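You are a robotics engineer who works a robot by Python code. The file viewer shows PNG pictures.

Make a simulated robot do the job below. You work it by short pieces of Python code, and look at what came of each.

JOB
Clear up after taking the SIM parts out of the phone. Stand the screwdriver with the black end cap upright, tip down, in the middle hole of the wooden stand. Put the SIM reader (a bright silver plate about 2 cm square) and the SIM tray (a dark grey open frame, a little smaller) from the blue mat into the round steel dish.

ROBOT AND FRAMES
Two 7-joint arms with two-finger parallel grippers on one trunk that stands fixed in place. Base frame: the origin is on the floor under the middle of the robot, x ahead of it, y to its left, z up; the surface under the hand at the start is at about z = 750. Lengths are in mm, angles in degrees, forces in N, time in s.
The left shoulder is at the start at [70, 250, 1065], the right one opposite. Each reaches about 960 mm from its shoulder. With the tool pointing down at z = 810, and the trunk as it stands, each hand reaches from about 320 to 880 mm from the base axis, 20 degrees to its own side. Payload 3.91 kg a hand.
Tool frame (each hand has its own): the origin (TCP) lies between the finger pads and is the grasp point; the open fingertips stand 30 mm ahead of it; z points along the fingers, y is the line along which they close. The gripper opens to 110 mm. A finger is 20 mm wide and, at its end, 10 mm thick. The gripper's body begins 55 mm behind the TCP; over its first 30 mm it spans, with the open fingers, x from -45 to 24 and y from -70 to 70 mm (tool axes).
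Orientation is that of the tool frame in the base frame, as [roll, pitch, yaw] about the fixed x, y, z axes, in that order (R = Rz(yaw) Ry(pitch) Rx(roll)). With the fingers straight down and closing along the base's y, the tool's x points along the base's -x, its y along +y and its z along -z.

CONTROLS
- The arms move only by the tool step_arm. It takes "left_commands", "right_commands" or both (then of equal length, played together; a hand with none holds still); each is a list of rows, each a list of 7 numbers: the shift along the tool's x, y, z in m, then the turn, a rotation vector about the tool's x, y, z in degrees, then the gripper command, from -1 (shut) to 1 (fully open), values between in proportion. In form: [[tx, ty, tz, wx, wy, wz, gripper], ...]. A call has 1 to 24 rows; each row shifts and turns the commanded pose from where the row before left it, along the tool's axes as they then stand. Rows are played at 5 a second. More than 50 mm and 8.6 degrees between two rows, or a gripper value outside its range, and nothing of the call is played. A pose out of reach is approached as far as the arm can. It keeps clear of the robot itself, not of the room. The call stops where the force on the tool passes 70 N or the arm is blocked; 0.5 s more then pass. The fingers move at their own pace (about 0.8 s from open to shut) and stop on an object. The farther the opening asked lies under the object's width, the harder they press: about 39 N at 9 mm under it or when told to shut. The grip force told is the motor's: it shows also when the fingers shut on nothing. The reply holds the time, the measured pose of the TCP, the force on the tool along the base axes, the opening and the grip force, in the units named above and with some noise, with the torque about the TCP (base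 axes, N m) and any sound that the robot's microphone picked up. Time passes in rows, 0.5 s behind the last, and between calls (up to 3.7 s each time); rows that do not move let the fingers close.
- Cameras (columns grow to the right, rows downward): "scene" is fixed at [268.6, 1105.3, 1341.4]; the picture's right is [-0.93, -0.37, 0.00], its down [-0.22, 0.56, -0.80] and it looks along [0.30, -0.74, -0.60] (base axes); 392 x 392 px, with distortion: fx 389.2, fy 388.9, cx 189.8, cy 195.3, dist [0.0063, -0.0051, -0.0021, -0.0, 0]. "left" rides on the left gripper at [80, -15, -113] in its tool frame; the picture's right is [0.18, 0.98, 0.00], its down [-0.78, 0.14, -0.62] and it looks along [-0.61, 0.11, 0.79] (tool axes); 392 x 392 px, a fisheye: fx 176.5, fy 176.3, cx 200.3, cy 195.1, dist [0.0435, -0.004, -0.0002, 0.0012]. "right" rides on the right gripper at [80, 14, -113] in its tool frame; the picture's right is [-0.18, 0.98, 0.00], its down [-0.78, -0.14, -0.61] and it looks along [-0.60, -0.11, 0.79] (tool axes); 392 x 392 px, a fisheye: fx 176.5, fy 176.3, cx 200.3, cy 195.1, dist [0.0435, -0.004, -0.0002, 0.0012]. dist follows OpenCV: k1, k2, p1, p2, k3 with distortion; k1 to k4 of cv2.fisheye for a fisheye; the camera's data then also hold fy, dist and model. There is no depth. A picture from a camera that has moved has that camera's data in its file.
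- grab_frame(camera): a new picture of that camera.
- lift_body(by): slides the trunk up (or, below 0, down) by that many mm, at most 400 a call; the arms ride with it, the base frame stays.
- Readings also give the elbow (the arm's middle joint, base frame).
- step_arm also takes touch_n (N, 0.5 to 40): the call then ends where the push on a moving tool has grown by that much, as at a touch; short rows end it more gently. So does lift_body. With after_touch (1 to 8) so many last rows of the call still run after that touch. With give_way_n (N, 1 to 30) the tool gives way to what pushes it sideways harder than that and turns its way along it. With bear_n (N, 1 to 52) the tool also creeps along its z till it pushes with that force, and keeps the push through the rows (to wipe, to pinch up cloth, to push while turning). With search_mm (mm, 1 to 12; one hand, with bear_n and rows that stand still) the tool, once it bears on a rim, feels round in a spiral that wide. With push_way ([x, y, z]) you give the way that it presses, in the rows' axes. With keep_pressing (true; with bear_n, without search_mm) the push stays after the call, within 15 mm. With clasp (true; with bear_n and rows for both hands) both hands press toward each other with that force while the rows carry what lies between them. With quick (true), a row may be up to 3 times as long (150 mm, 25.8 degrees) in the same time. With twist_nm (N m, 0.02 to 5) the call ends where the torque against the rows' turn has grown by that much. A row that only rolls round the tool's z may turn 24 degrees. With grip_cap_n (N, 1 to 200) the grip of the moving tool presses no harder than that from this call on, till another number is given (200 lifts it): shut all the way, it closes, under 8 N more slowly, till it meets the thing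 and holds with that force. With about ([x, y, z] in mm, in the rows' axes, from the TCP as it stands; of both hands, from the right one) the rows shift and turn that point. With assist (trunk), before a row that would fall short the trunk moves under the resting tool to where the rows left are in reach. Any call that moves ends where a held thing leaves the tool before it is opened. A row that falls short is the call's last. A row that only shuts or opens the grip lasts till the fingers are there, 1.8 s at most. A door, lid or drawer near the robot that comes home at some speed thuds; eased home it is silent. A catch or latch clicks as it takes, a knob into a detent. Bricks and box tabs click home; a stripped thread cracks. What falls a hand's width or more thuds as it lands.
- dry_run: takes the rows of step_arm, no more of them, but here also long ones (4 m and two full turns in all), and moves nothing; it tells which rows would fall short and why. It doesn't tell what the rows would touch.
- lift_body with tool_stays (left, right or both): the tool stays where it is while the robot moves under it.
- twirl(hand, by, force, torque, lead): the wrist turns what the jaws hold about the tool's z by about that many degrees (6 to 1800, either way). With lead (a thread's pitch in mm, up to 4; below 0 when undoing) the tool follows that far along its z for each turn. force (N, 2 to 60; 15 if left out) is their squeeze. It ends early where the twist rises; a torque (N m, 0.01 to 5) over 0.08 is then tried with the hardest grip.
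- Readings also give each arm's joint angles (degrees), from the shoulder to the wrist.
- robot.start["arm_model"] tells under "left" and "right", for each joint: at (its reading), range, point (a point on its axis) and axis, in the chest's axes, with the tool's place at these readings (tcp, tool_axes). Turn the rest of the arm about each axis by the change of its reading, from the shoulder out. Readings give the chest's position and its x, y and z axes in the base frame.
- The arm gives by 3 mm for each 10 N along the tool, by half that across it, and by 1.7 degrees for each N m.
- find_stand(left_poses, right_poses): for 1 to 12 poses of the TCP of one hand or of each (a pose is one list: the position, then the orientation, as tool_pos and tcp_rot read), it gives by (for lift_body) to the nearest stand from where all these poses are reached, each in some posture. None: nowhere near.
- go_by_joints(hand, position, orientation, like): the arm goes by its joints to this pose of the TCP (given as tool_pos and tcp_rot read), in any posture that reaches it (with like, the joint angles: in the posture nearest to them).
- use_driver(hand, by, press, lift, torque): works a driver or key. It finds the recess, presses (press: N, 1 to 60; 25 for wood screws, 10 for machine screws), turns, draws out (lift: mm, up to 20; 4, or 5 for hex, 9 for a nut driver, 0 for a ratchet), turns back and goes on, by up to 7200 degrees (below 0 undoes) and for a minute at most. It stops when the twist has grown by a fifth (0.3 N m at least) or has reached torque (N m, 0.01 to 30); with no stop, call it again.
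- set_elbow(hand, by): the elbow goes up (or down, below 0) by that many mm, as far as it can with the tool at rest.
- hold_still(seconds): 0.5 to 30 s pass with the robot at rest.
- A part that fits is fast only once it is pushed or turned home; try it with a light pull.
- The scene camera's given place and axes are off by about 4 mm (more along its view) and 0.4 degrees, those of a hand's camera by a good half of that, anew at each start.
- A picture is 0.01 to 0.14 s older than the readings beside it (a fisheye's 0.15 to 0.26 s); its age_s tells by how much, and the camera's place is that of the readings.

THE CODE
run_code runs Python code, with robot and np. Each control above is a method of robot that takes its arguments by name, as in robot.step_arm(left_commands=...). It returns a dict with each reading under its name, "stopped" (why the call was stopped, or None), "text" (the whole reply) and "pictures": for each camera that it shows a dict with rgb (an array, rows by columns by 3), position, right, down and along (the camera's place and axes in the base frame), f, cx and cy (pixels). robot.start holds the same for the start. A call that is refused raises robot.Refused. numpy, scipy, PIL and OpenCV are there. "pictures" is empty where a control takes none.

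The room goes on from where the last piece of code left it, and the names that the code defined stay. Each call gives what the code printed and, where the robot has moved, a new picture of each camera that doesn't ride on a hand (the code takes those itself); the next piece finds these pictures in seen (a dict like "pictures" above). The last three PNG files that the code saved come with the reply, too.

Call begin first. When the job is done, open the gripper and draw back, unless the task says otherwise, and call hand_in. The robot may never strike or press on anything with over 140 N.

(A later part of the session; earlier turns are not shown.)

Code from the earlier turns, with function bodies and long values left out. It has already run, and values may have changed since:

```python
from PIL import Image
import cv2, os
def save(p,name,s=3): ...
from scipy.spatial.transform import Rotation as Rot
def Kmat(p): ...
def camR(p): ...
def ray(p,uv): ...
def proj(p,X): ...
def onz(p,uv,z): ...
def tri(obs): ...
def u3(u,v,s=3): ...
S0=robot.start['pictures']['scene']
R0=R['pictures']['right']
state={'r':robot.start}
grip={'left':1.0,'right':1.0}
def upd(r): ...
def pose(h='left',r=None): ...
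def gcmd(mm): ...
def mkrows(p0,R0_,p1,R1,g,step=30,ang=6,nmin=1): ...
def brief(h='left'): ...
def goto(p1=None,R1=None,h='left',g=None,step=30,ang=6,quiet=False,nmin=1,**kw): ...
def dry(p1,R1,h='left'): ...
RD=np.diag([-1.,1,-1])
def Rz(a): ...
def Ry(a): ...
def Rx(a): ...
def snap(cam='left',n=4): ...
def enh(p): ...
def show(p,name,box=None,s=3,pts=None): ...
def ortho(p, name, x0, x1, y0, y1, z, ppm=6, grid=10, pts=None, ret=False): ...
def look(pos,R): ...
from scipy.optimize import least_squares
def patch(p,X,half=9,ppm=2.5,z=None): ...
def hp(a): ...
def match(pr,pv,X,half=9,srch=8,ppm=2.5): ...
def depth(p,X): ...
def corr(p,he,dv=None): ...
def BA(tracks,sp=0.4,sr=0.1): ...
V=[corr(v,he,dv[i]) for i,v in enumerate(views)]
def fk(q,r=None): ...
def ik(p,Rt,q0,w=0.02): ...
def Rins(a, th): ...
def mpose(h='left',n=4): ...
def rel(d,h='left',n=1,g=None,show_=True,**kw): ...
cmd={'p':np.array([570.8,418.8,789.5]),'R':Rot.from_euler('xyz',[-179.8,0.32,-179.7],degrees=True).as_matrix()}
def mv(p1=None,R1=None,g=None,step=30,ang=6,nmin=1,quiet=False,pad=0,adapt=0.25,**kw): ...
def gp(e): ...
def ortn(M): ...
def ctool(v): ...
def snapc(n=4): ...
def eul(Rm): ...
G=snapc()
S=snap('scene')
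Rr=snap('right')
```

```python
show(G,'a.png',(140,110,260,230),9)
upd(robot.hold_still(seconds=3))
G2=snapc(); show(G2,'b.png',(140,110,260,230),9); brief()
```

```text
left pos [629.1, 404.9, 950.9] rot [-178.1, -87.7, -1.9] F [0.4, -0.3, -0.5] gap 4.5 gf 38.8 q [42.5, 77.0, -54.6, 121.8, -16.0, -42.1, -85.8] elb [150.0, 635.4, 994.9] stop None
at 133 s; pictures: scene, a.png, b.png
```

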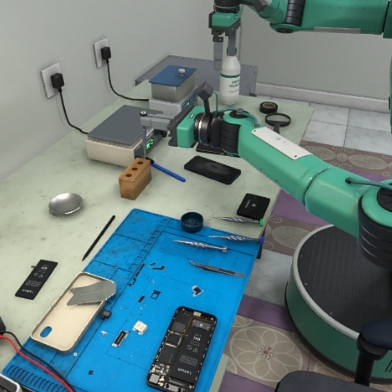

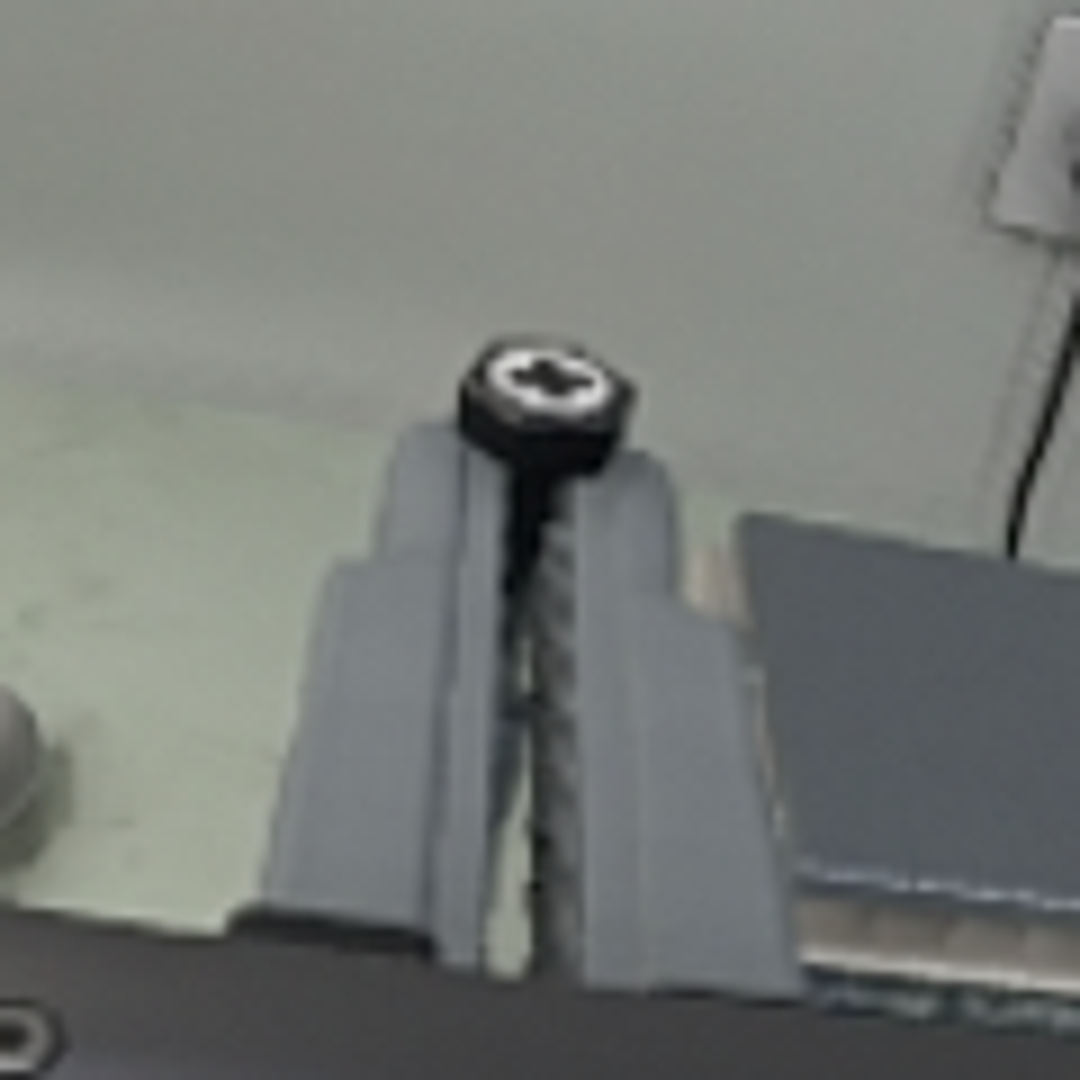

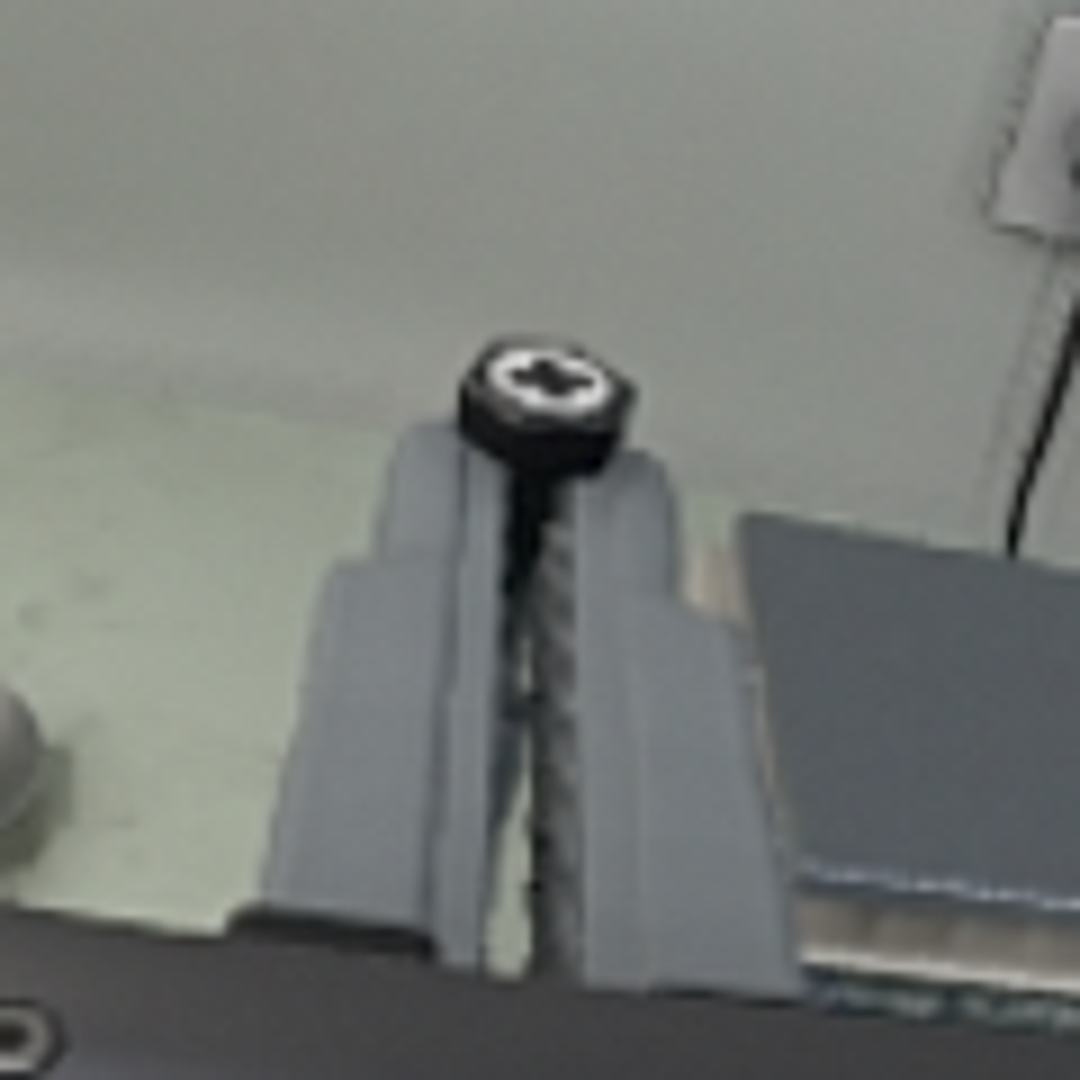

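```python
Rr1=Rx(55)@RD
dry([690,215,930],Rr1,h='right')
print(robot.find_stand(right_poses=[[690,215,930,*eul(Rr1)]],left_poses=[[668,406,850,*eul(Rins(0,2))]])['text'])
# hot plate height, bottle, cleaner
print(tri([(V[12],u3(43,452)),(V[11],u3(0,405))]), tri([(V[11],u3(133,405)),(S0,u3(388,435))]))
print('bottle cap',tri([(R0,u3(203,626)),(S,(230,52))]))
print('cleaner knob',tri([(G,u3(1120,607)),(S,(80+712/7,60+75/7))]))
```

```text
every row is in reach
by: 0.0
(array([ 838.2 , -137.34,  635.  ]), [18.2, 18.2]) (array([736.27, 354.73, 844.48]), [0.84, 0.84])
bottle cap (array([ 638.79, -191.99,  929.31]), [4.35, 4.35])
cleaner knob (array([777.81, -88.28, 883.02]), [1.17, 1.17])
at 133 s; pictures: scene
```

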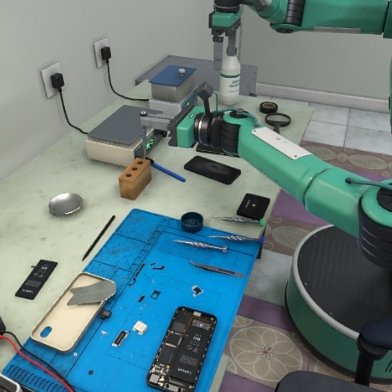

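```python
goto([600,150,1000],Rx(30)@RD,h='right',step=20,ang=4)
goto([660,230,935],Rx(55)@RD,h='right',step=20,ang=4)
upd(robot.hold_still(seconds=0.5))
Rr=snap('right'); 
holes=np.array([[694.9,375.8,806.6],[694.9,405.8,806.6],[694.9,435.8,806.6]])
tp,tR=cmd['p'],cmd['R']
sd=[tp+tR@np.array([-d,0,26.5+0.035*d]) for d in (-16,0,23,63,76,90,101)]
show(Rr,'a.png',None,3,list(holes)+sd)
```

```text
right pos [600.2, 148.1, 1001.3] rot [149.9, -0.3, -179.9] F [-0.3, 0.4, -0.2] gap 109.8 gf 0.0 q [79.7, 2.8, -58.9, 79.8, 82.8, -88.8, 72.1] elb [466.7, -250.5, 1005.7] stop None
right pos [660.9, 230.1, 936.9] rot [125.2, 0.2, 179.8] F [-1.1, -0.4, 0.2] gap 109.8 gf 0.1 q [67.5, -4.5, -53.0, 65.6, 81.5, -65.8, 54.0] elb [443.2, -202.0, 925.8] stop None
at 138 s; pictures: scene, a.png
```

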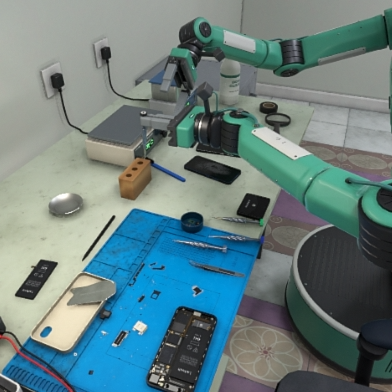

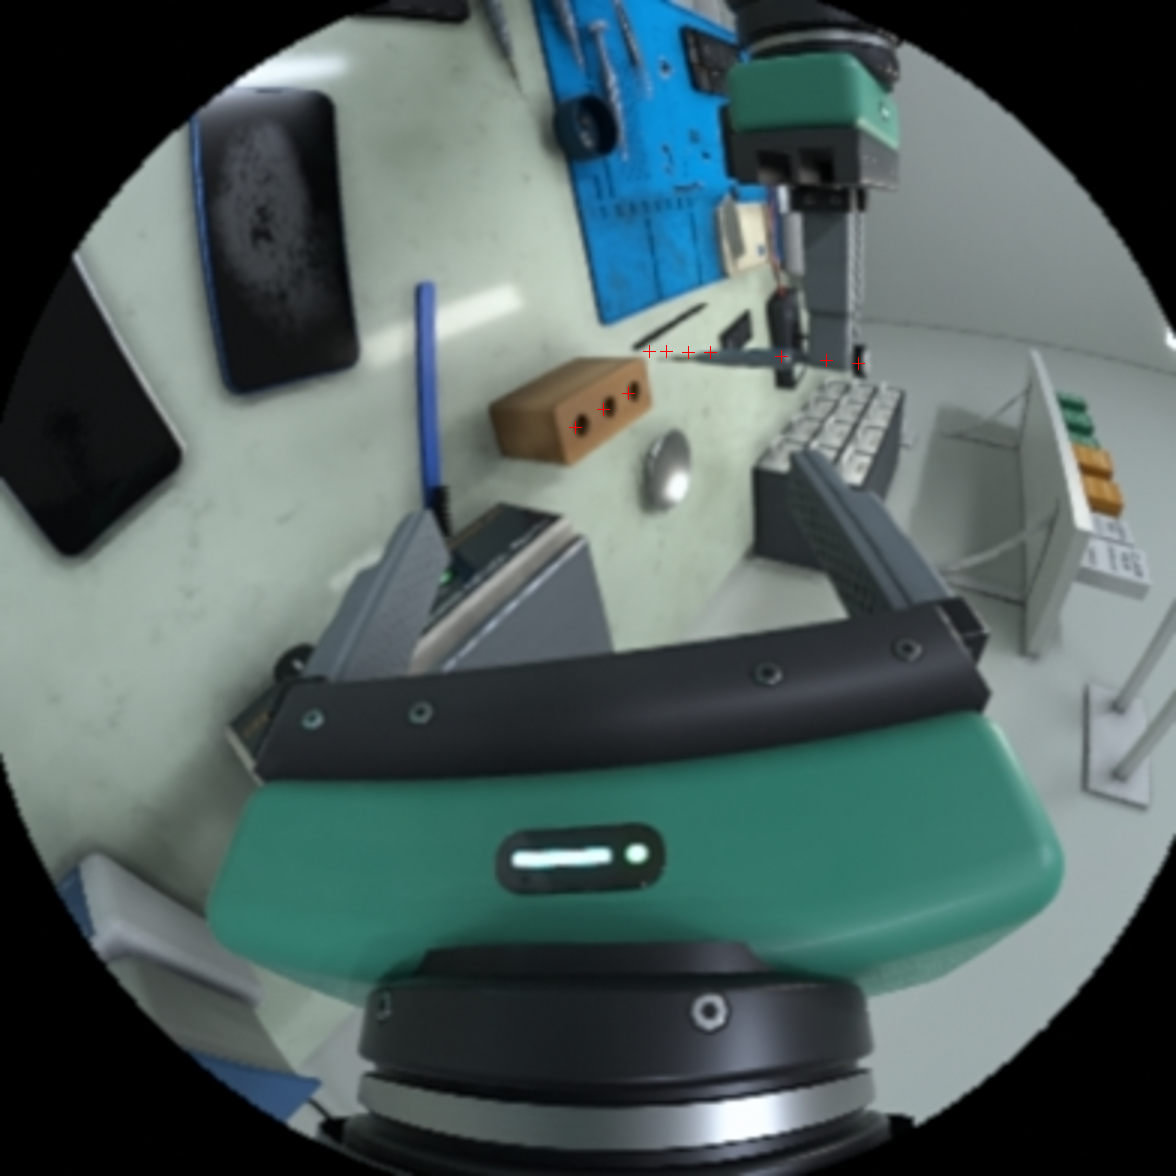

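```python
mv([668.4,405.8,945],Rins(0,2),step=15,adapt=0.2); mv([668.4,405.8,920],Rins(0,2),step=8,adapt=0.2)
def holepx(p,X):
    u,v=proj(p,X)[0]; g=np.array(p['rgb'],float).sum(2)
    for _ in range(4):
        vv,uu=np.mgrid[int(round(v))-6:int(round(v))+7,int(round(u))-6:int(round(u))+7]
        w=g[vv,uu]; m=(uu-u)**2+(vv-v)**2<4.6**2; wood=np.percentile(w[m],80); ww=np.clip(wood*0.85-w,0,None)*m
        u,v=(ww*uu).sum()/ww.sum(),(ww*vv).sum()/ww.sum()
    return np.array([u,v])
def fitcam(p):
    uv=np.array([holepx(p,h) for h in holes])
    s=least_squares(lambda x:np.concatenate([(proj(corr(p,x),holes)-uv).ravel()/0.15,x/np.array([2,2,4,.3,.3,.3])]),np.zeros(6))
    print('fit',s.x,s.fun[:6]*0.15); return corr(p,s.x)
def side(p,x0=660,x1=730,z0=780,z1=950,y=405.8,ppm=6):
    xs=x0+(np.arange(int((x1-x0)*ppm))+.5)/ppm; zs=z1-(np.arange(int((z1-z0)*ppm))+.5)/ppm
    X,Z=np.meshgrid(xs,zs); Pq=np.stack([X.ravel(),np.full(X.size,y),Z.ravel()],1)
    uv=proj(p,Pq).reshape(*X.shape,2).astype(np.float32)
    a=cv2.remap(enh(p),uv[...,0],uv[...,1],cv2.INTER_CUBIC)
    for z in range(z0,z1,10):
        r=int((z1-z)*ppm); cv2.putText(a,str(z),(0,r+4),0,0.4,(255,255,0),1)
        for dx in (-10,0,10): cv2.circle(a,(int((694.9+dx-x0)*ppm),r),2 if dx==0 else 1,(255,0,0),-1)
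    return a
def check():
    upd(robot.hold_still(seconds=0.5))
    Rr=snap('right',6); S=snap('scene',6)
    return Rr,S
Rr,S=check(); Rc_=fitcam(Rr); Sc_=fitcam(S)
Image.fromarray(np.hstack([side(Rc_),side(Sc_)])).save('a.png')
```

```text
left pos [668.3, 405.3, 942.7] rot [-178.4, -87.8, -1.7] F [-0.8, -0.7, -0.8] gap 4.5 gf 39.1 q [44.6, 71.5, -54.5, 115.2, -14.6, -39.7, -89.7] elb [175.8, 625.7, 973.1] stop None
left pos [666.9, 407.5, 919.2] rot [-177.9, -87.8, -2.2] F [-0.2, -0.8, -0.1] gap 4.5 gf 38.7 q [41.3, 70.7, -54.2, 114.0, -19.6, -39.1, -86.2] elb [175.8, 623.4, 960.1] stop None
fit [-2.33  0.05  1.03 -0.15 -0.29  0.03] [-0.02 -0.12 -0.04  0.09  0.04  0.04]
fit [ 0.3   0.22  1.52 -0.28  0.13  0.09] [ 0.01  0.16 -0.01 -0.03  0.   -0.13]
at 141 s; pictures: scene, a.png
```

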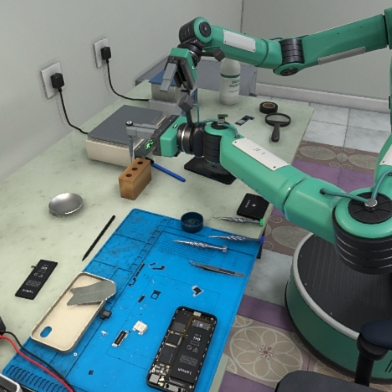

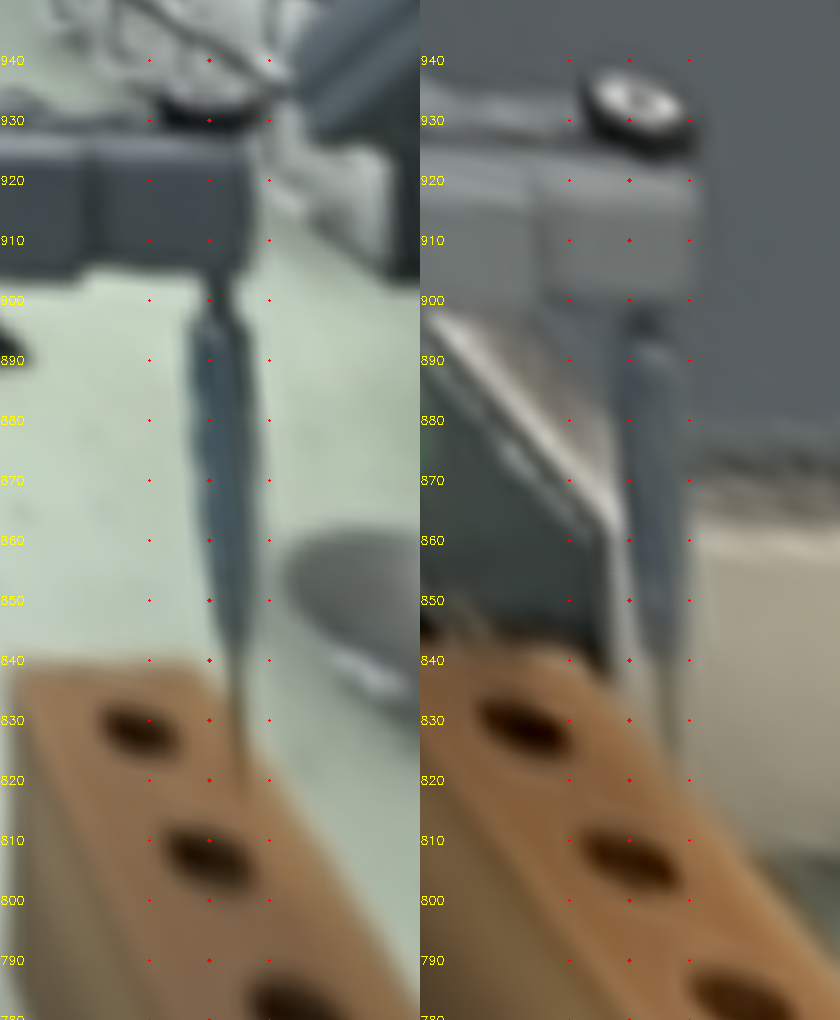

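```python
print(cmd['p'])
mv(cmd['p']+[-1.3,-1.1,0],Rins(0,4.7),nmin=3,adapt=0)
Rr,S=check(); Rc_=fitcam(Rr); Sc_=fitcam(S)
Image.fromarray(np.hstack([side(Rc_),side(Sc_)])).save('a.png')
```

```text
[668.1  406.14 919.84]
left pos [666.8, 405.0, 920.0] rot [178.2, -85.3, 1.8] F [-0.2, 0.2, 0.0] gap 4.5 gf 39.3 q [43.3, 71.2, -55.5, 114.6, -14.2, -39.5, -89.6] elb [175.8, 622.1, 968.1] stop None
fit [-2.29  0.22  0.84 -0.12 -0.29 -0.01] [-0.01 -0.08 -0.05  0.06  0.04  0.03]
fit [ 0.44  0.14  2.37 -0.28  0.11  0.04] [-0.09  0.2   0.04 -0.05  0.05 -0.14]
at 142 s; pictures: scene, a.png
```

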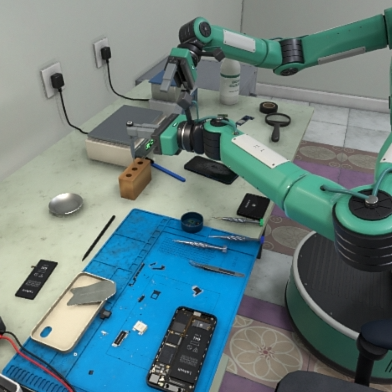

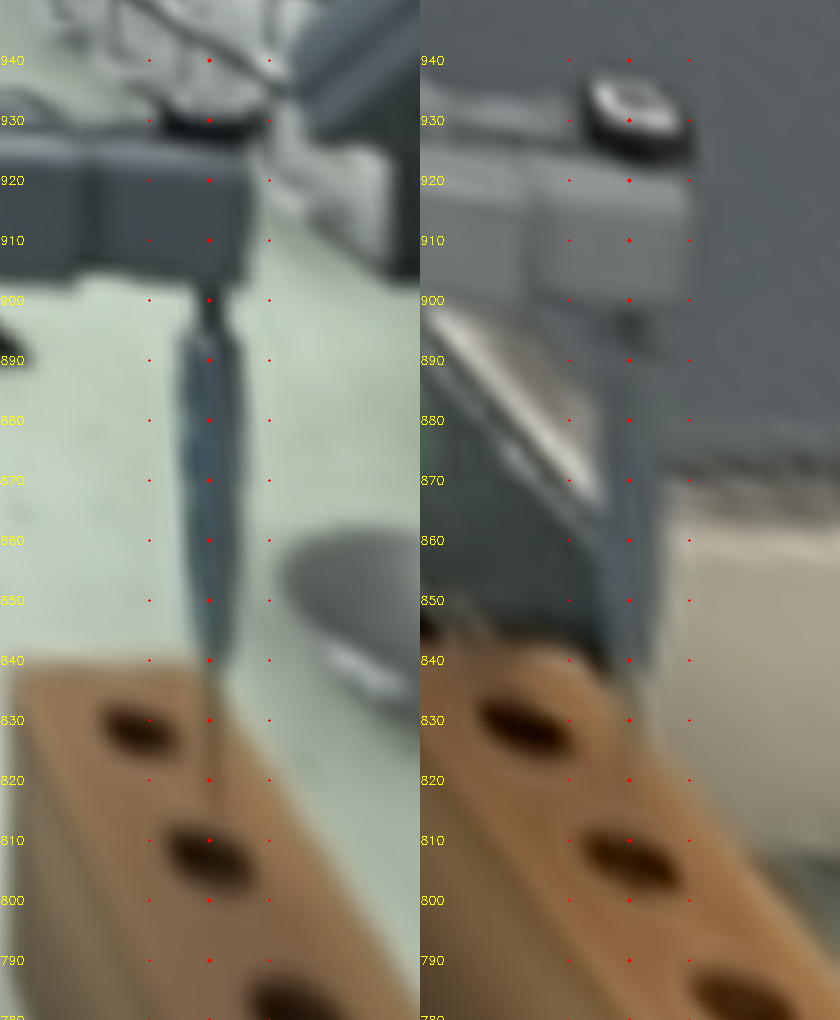

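```python
mv(cmd['p']+[-0.3,0,-32],step=2,touch_n=2.5,adapt=0)
Rr,S=check()
xr=np.array([-2.3,0.15,0.9,-0.13,-0.29,0]); xs_=np.array([0.37,0.18,1.9,-0.28,0.12,0.06])
Rr0,S00=Rc_,Sc_
def same(p,ref):
    q=dict(ref); q['rgb']=p['rgb']; return q
Image.fromarray(np.hstack([side(same(Rr,Rr0)),side(same(S,S00))])).save('a.png')
```

```text
left pos [667.6, 405.2, 888.6] rot [177.9, -85.2, 2.0] F [-0.1, -0.6, 0.2] gap 4.5 gf 39.2 q [39.5, 69.7, -55.1, 112.7, -20.3, -38.8, -85.6] elb [178.7, 617.9, 955.7] stop None
at 147 s; pictures: scene, a.png
```

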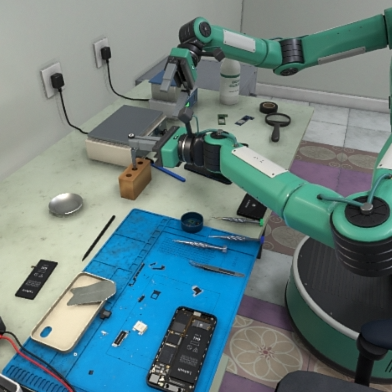

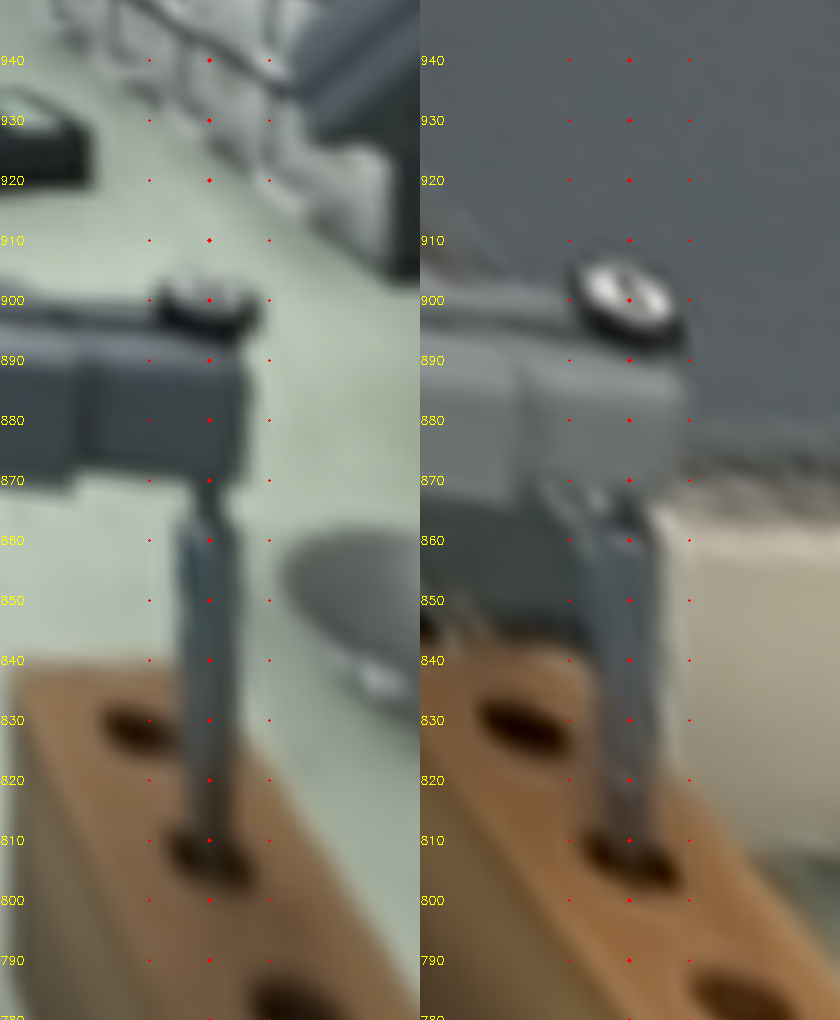

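```python
mv(cmd['p']+[0,0,-14],step=1.5,touch_n=2.5,adapt=0)
if not state['r']['stopped']: mv(cmd['p']+[0,0,-20],step=0.9,touch_n=2.5,adapt=0)
print(cmd['p'])
Rr,S=check(); brief()
Image.fromarray(np.hstack([side(same(Rr,Rr0)),side(same(S,S00))])).save('a.png')
G=snapc(); show(G,'b.png',(140,110,260,230),7)
```

```text
left pos [666.8, 405.4, 875.7] rot [178.2, -85.3, 1.6] F [-0.1, -0.4, -1.0] gap 4.5 gf 39.1 q [38.0, 68.9, -54.9, 111.8, -22.8, -38.5, -84.1] elb [175.8, 617.7, 946.4] stop None
left pos [666.6, 405.0, 859.0] rot [177.4, -85.4, 2.4] F [-0.6, -0.4, 2.1] gap 4.5 gf 39.2 q [36.0, 68.0, -54.6, 110.7, -26.1, -38.2, -81.9] elb [179.1, 617.4, 939.6] stop stopped in row 20 (left hand): the force on the tool changed by as much as was asked; the commanded pose now lies on the row's line, as far along as the tool got
[666.5  405.04 859.  ]
left pos [666.7, 404.7, 859.0] rot [178.8, -85.3, 1.2] F [-0.5, -0.3, 1.1] gap 4.5 gf 39.1 q [36.1, 67.9, -54.7, 110.7, -25.9, -38.3, -82.2] elb [179.1, 617.4, 939.6] stop None
at 155 s; pictures: scene, a.png, b.png
```

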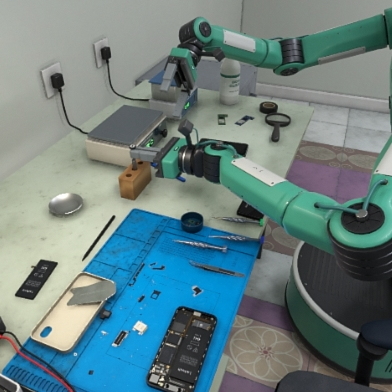

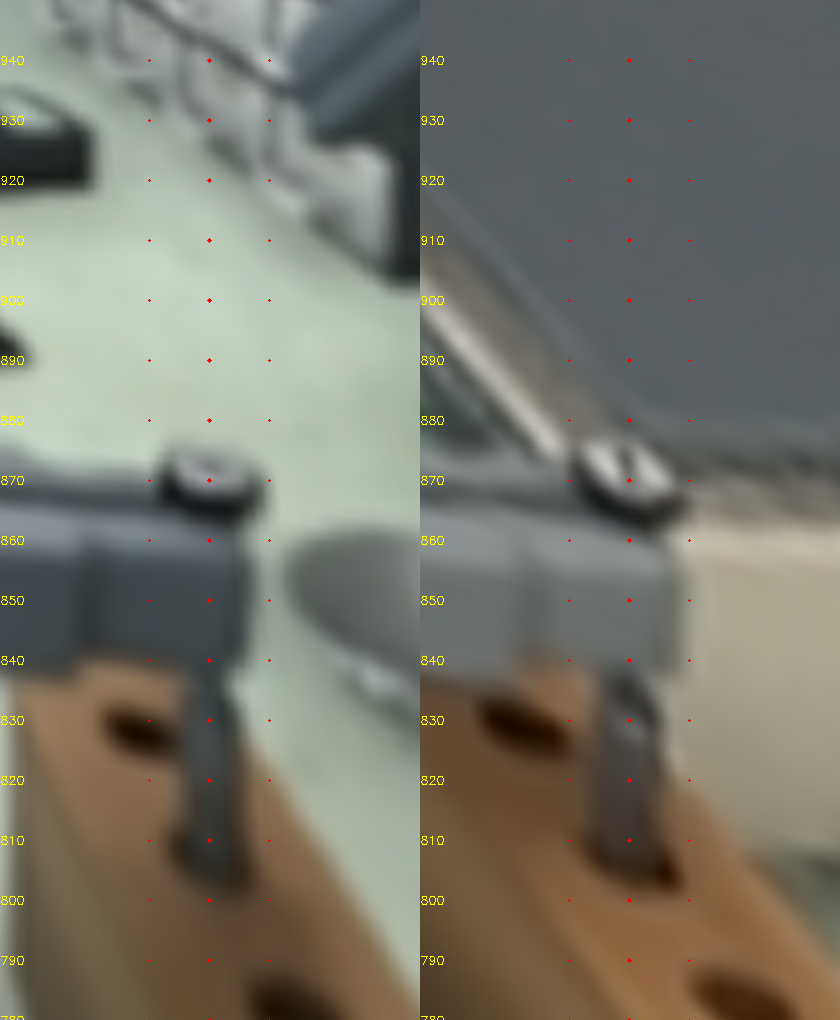

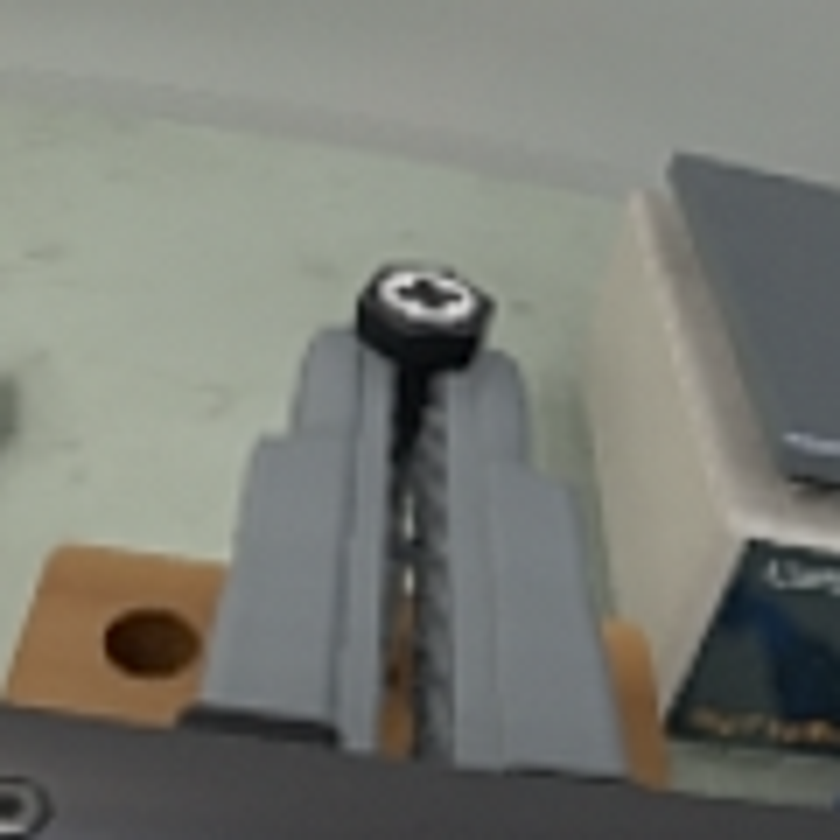

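```python
rows=[[0,0,0,0,0,0,gcmd(w)] for w in (4,4,6,8,10,12,15,18,22,26,30,34,34)]
upd(robot.step_arm(left_commands=rows)); grip['left']=gcmd(34); brief()
G=snapc(); show(G,'b.png',(140,110,260,230),7)
mv(cmd['p']+[-45,0,3],step=5,adapt=0)
Rr,S=check()
Image.fromarray(np.hstack([side(same(Rr,Rr0)),side(same(S,S00))])).save('a.png')
G=snapc(); show(G,'c.png',(120,90,280,250),6)
```

```text
left pos [668.0, 405.3, 858.3] rot [177.3, -85.5, 2.7] F [0.2, -0.9, -0.2] gap 34.2 gf 0.0 q [35.9, 67.9, -54.5, 110.6, -26.4, -38.3, -81.8] elb [178.5, 612.9, 937.4] stop None
left pos [623.0, 403.2, 861.0] rot [177.0, -85.5, 2.9] F [0.3, 0.9, -0.1] gap 34.2 gf 0.1 q [31.1, 73.2, -53.6, 117.7, -29.4, -41.8, -77.6] elb [149.1, 628.8, 958.6] stop None
at 161 s; pictures: scene, b.png, a.png, c.png
```

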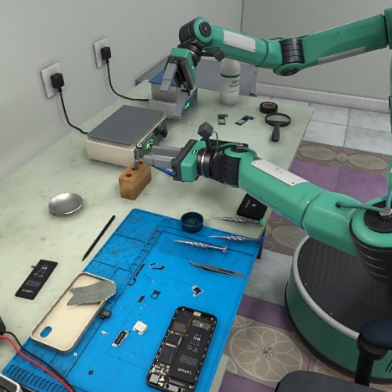

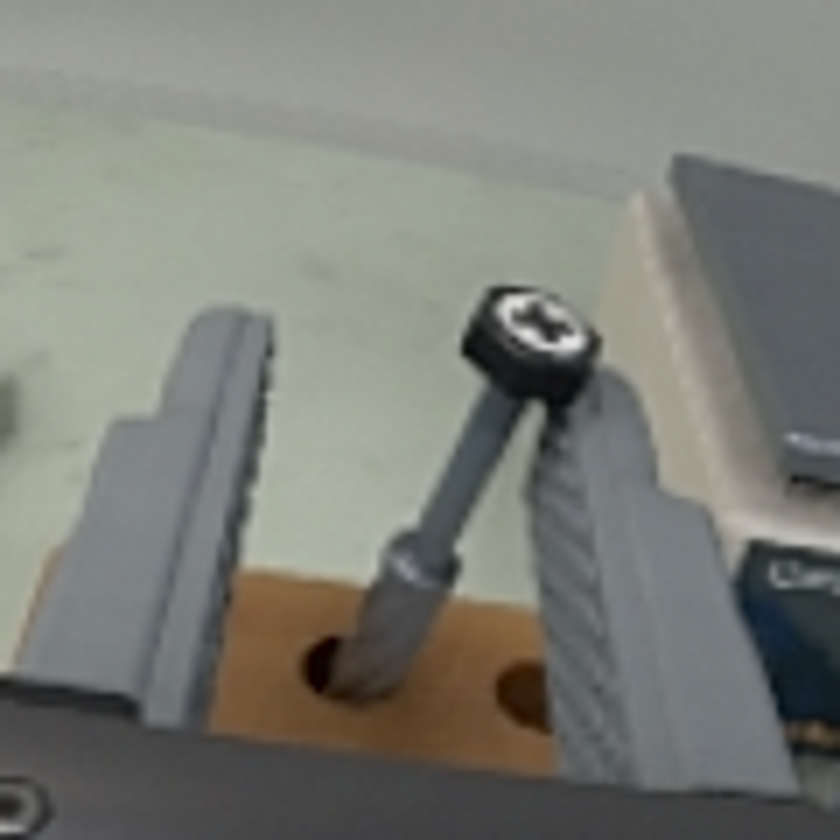

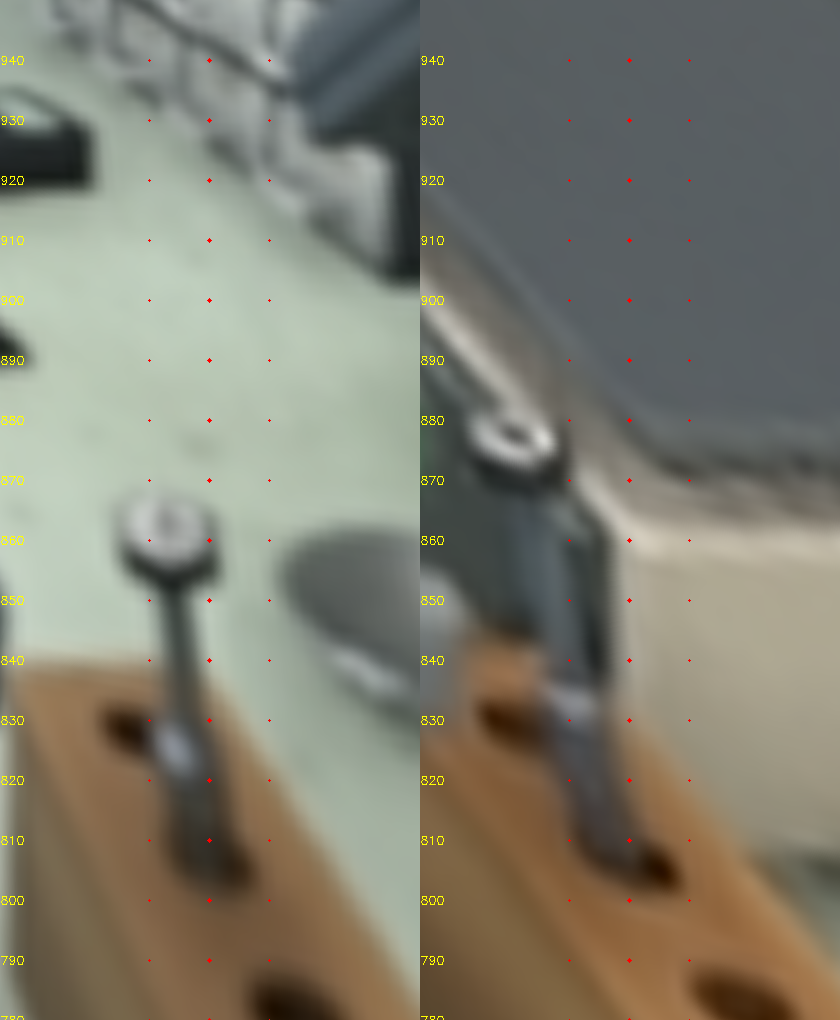

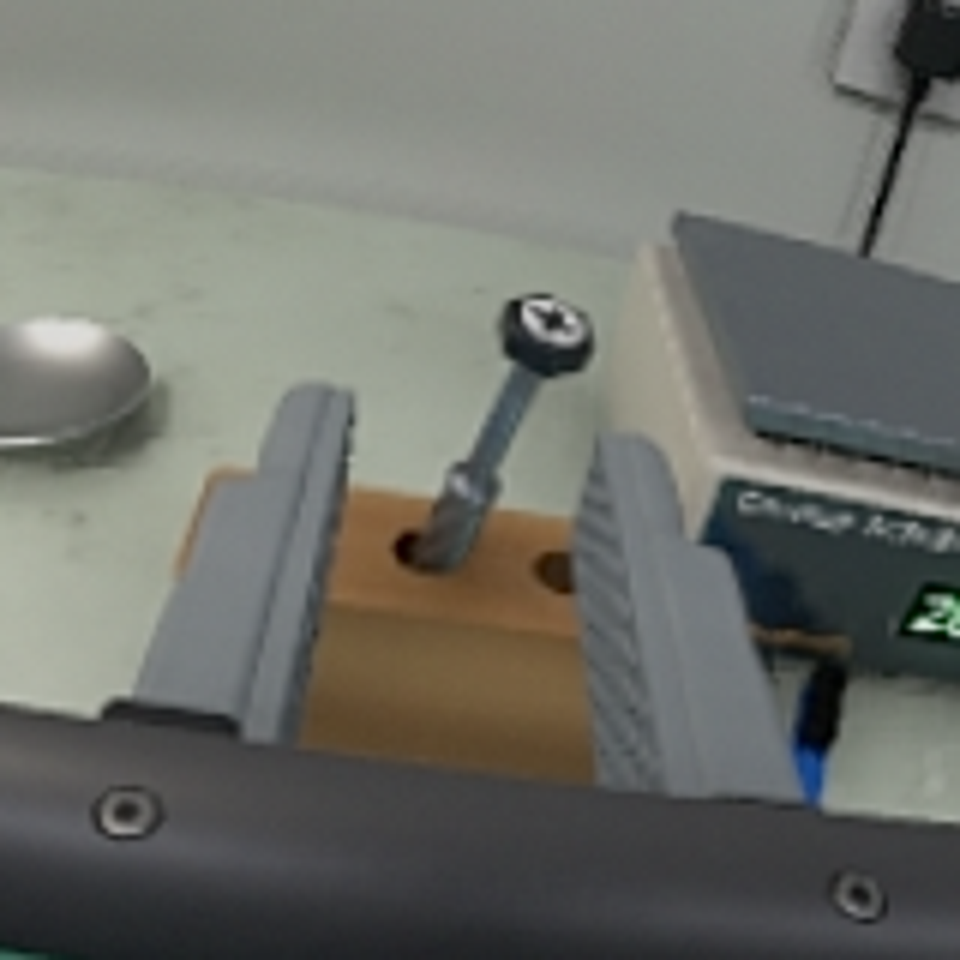

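```python
Rs,Ss=same(Rr,Rr0),same(S,S00)
def sidepx(p,px,py): return proj(p,[660+px/6,405.8,950-py/6])[0]
cap,res=tri([(Rs,sidepx(Rs,168,524)),(Ss,sidepx(Ss,516-420,434)),(G,(120+(553+.5)/6-.5,90+(319+.5)/6-.5))])
print(cap,res,cap-holes[1])
sh,res=tri([(Rs,sidepx(Rs,188,735)),(Ss,sidepx(Ss,572-420,685)),(G,(120+(476+.5)/6-.5,90+(476+.5)/6-.5))])
print(sh,res,sh-holes[1]); d=cap-sh; print(np.degrees(np.arccos(d[2]/np.linalg.norm(d))))
upd(robot.hold_still(seconds=5))
G3=snapc(); show(G3,'c.png',(120,90,280,250),6,list(holes)+[cap,sh])
```

```text
[683.2  392.58 870.37] [0.56, 1.22, 1.49] [-11.7  -13.22  63.77]
[689.13 398.96 832.4 ] [0.63, 1.23, 1.6] [-5.77 -6.84 25.8 ]
12.916957835743144
at 167 s; pictures: scene, c.png
```

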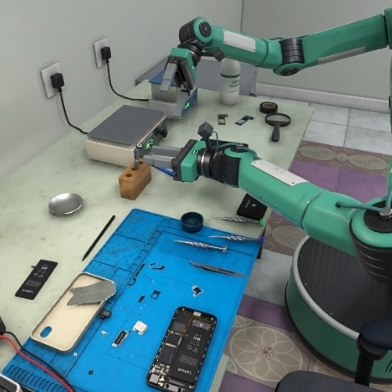

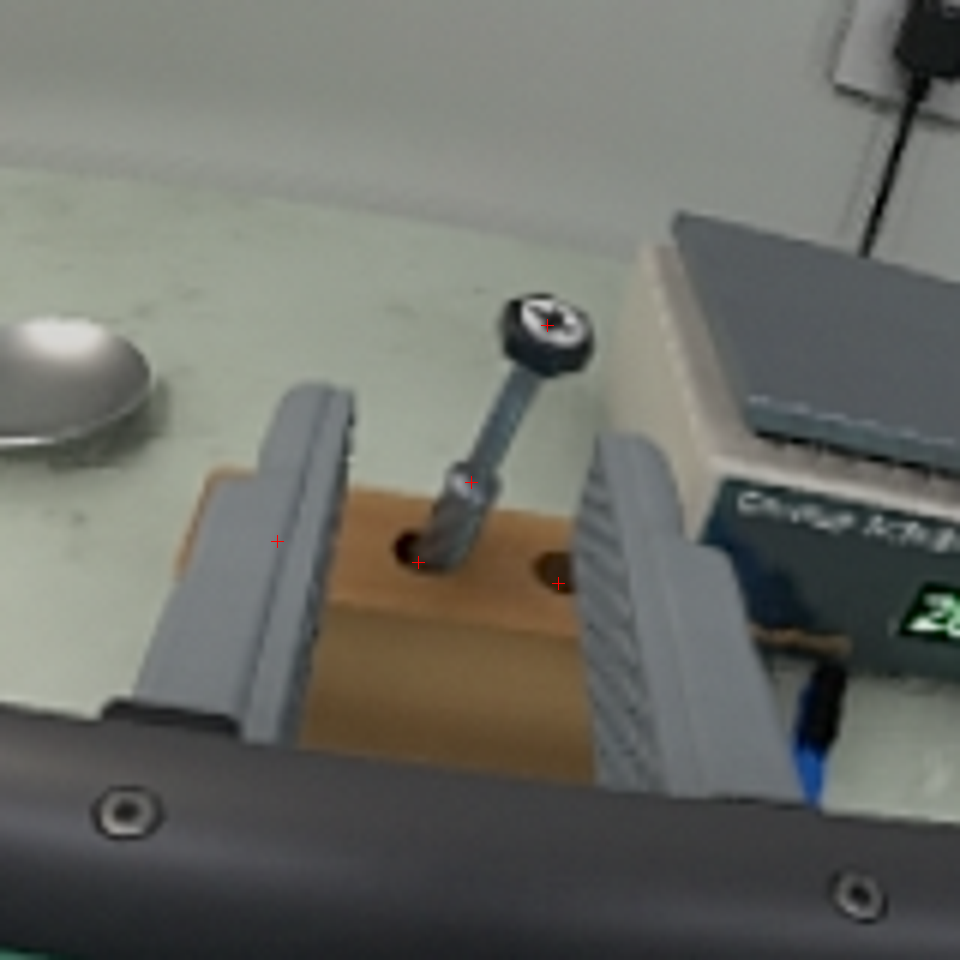

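```python
u=(cap-sh)/np.linalg.norm(cap-sh)
Xg=sh+u*14.5
roll=np.degrees(np.arctan2(-u[1],u[2])); lean=np.degrees(np.arcsin(-u[0])); print(Xg,roll,lean)
Rg2=Rx(roll)@Rins(0,3)
T2=Xg-23*Rg2[:,2]
mv(T2-35*Rg2[:,2],Rg2,step=5,ang=2,g=gcmd(30),adapt=0.2)
mv(T2-14*Rg2[:,2],Rg2,step=4,adapt=0.2)
G=snapc(); show(G,'a.png',(140,110,260,230),7)
mv(T2,Rg2,step=2,touch_n=2.5,adapt=0.2)
G=snapc(); show(G,'b.png',(140,110,260,230),7)
Rr,S=check()
Image.fromarray(np.hstack([side(same(Rr,Rr0)),side(same(S,S00))])).save('c.png')
```

```text
[686.92 396.59 846.54] 9.543865785103199 8.744832882659427
left pos [630.6, 394.6, 848.5] rot [-107.0, -80.4, -72.5] F [0.7, 0.3, 0.0] gap 30.0 gf 0.1 q [31.7, 70.3, -55.6, 115.9, -33.8, -43.7, -85.1] elb [160.0, 620.9, 945.0] stop None
left pos [650.3, 394.0, 846.9] rot [-108.2, -80.1, -71.6] F [0.1, -0.1, -0.9] gap 30.0 gf 0.1 q [33.8, 68.0, -55.7, 112.6, -32.1, -41.7, -87.3] elb [171.6, 616.2, 932.3] stop None
left pos [664.1, 395.8, 844.9] rot [-108.1, -80.0, -71.6] F [0.8, 0.3, 0.0] gap 30.0 gf 0.1 q [35.0, 66.6, -55.7, 110.3, -31.5, -40.3, -88.1] elb [178.0, 612.7, 928.3] stop None
at 173 s; pictures: scene, a.png, b.png, c.png
```

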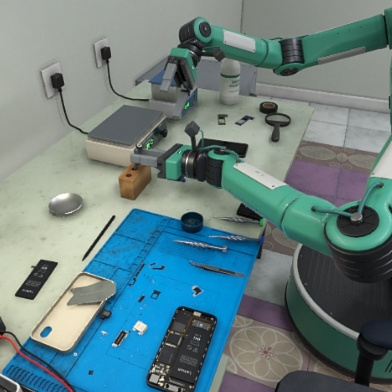

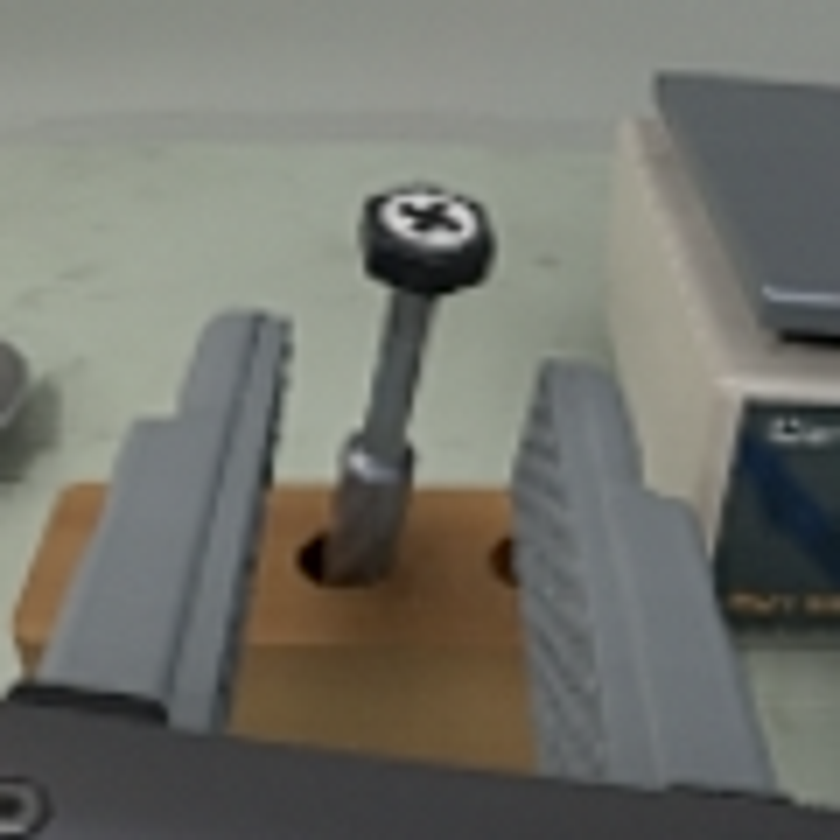

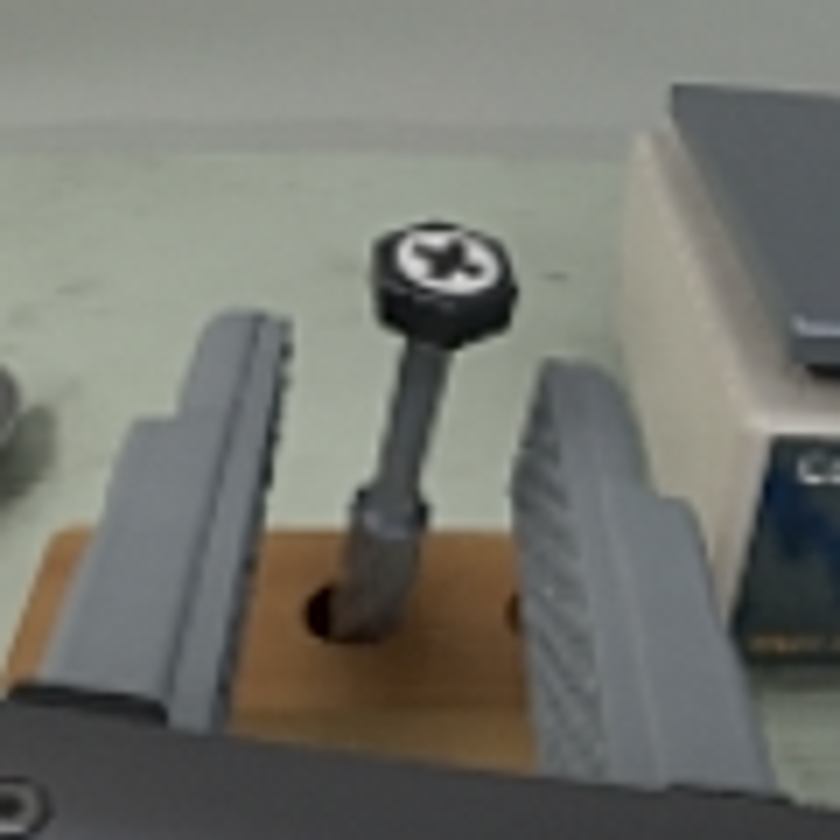

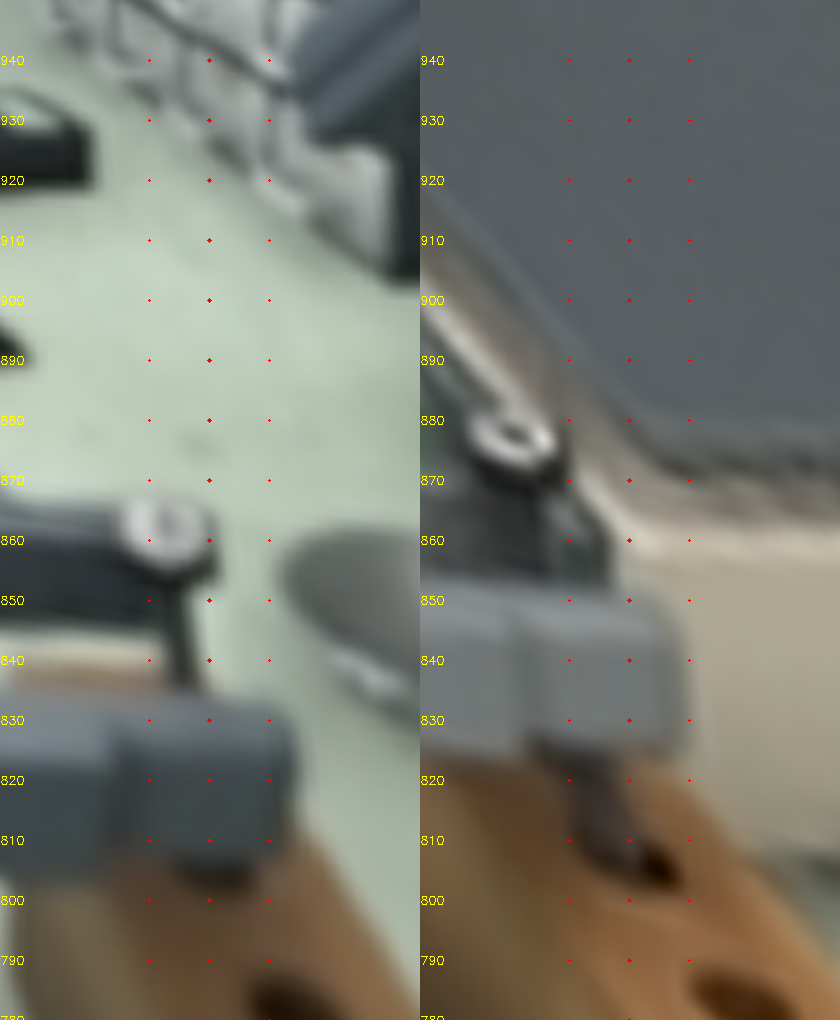

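```python
mv(cmd['p']+[0,-0.6,1.2],adapt=0,quiet=True)
rows=[[0,0,0,0,0,0,gcmd(w)] for w in (24,18,14,10,8,6,4,2,0,0,0)]
upd(robot.step_arm(left_commands=rows,grip_cap_n=20)); grip['left']=-1; brief()
G=snapc(2); show(G,'a.png',(140,110,260,230),7)
p0,Rc0=cmd['p'].copy(),cmd['R'].copy()
axv=np.cross(u,[0,0,1.]); Rfix=Rot.from_rotvec(axv/np.linalg.norm(axv)*np.arccos(u[2])).as_matrix()
capf=np.array([694.9,405.8,873.0])
pf=capf+Rfix@(p0-cap); Rf=Rfix@Rc0
print(pf,Rf)
mv(pf,Rf,nmin=10,adapt=0)
Rr,S=check(); brief()
Image.fromarray(np.hstack([side(same(Rr,Rr0)),side(same(S,S00))])).save('c.png')
G=snapc(2); show(G,'b.png',(140,110,260,230),7)
```

```text
left pos [665.0, 396.7, 847.7] rot [-106.6, -80.2, -73.3] F [0.4, -0.7, 1.7] gap 5.1 gf 20.4 q [34.9, 66.6, -55.6, 110.3, -31.8, -40.2, -87.8] elb [178.2, 612.1, 928.3] stop None
[672.52 405.48 853.96] [[ 0.2  -0.01  0.98]
 [-0.   -1.   -0.01]
 [ 0.98  0.   -0.2 ]]
left pos [671.3, 407.8, 854.6] rot [180.0, -78.7, -0.7] F [0.2, 0.4, 0.9] gap 5.1 gf 20.0 q [40.6, 68.9, -57.4, 110.2, -12.0, -36.6, -92.0] elb [182.1, 619.7, 951.8] stop None
left pos [671.3, 407.9, 854.6] rot [-179.9, -78.7, -0.8] F [0.1, 0.2, 0.7] gap 5.1 gf 19.7 q [40.7, 68.9, -57.5, 110.2, -11.9, -36.7, -92.1] elb [182.1, 619.7, 951.8] stop None
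at 181 s; pictures: scene, a.png, c.png, b.png
```

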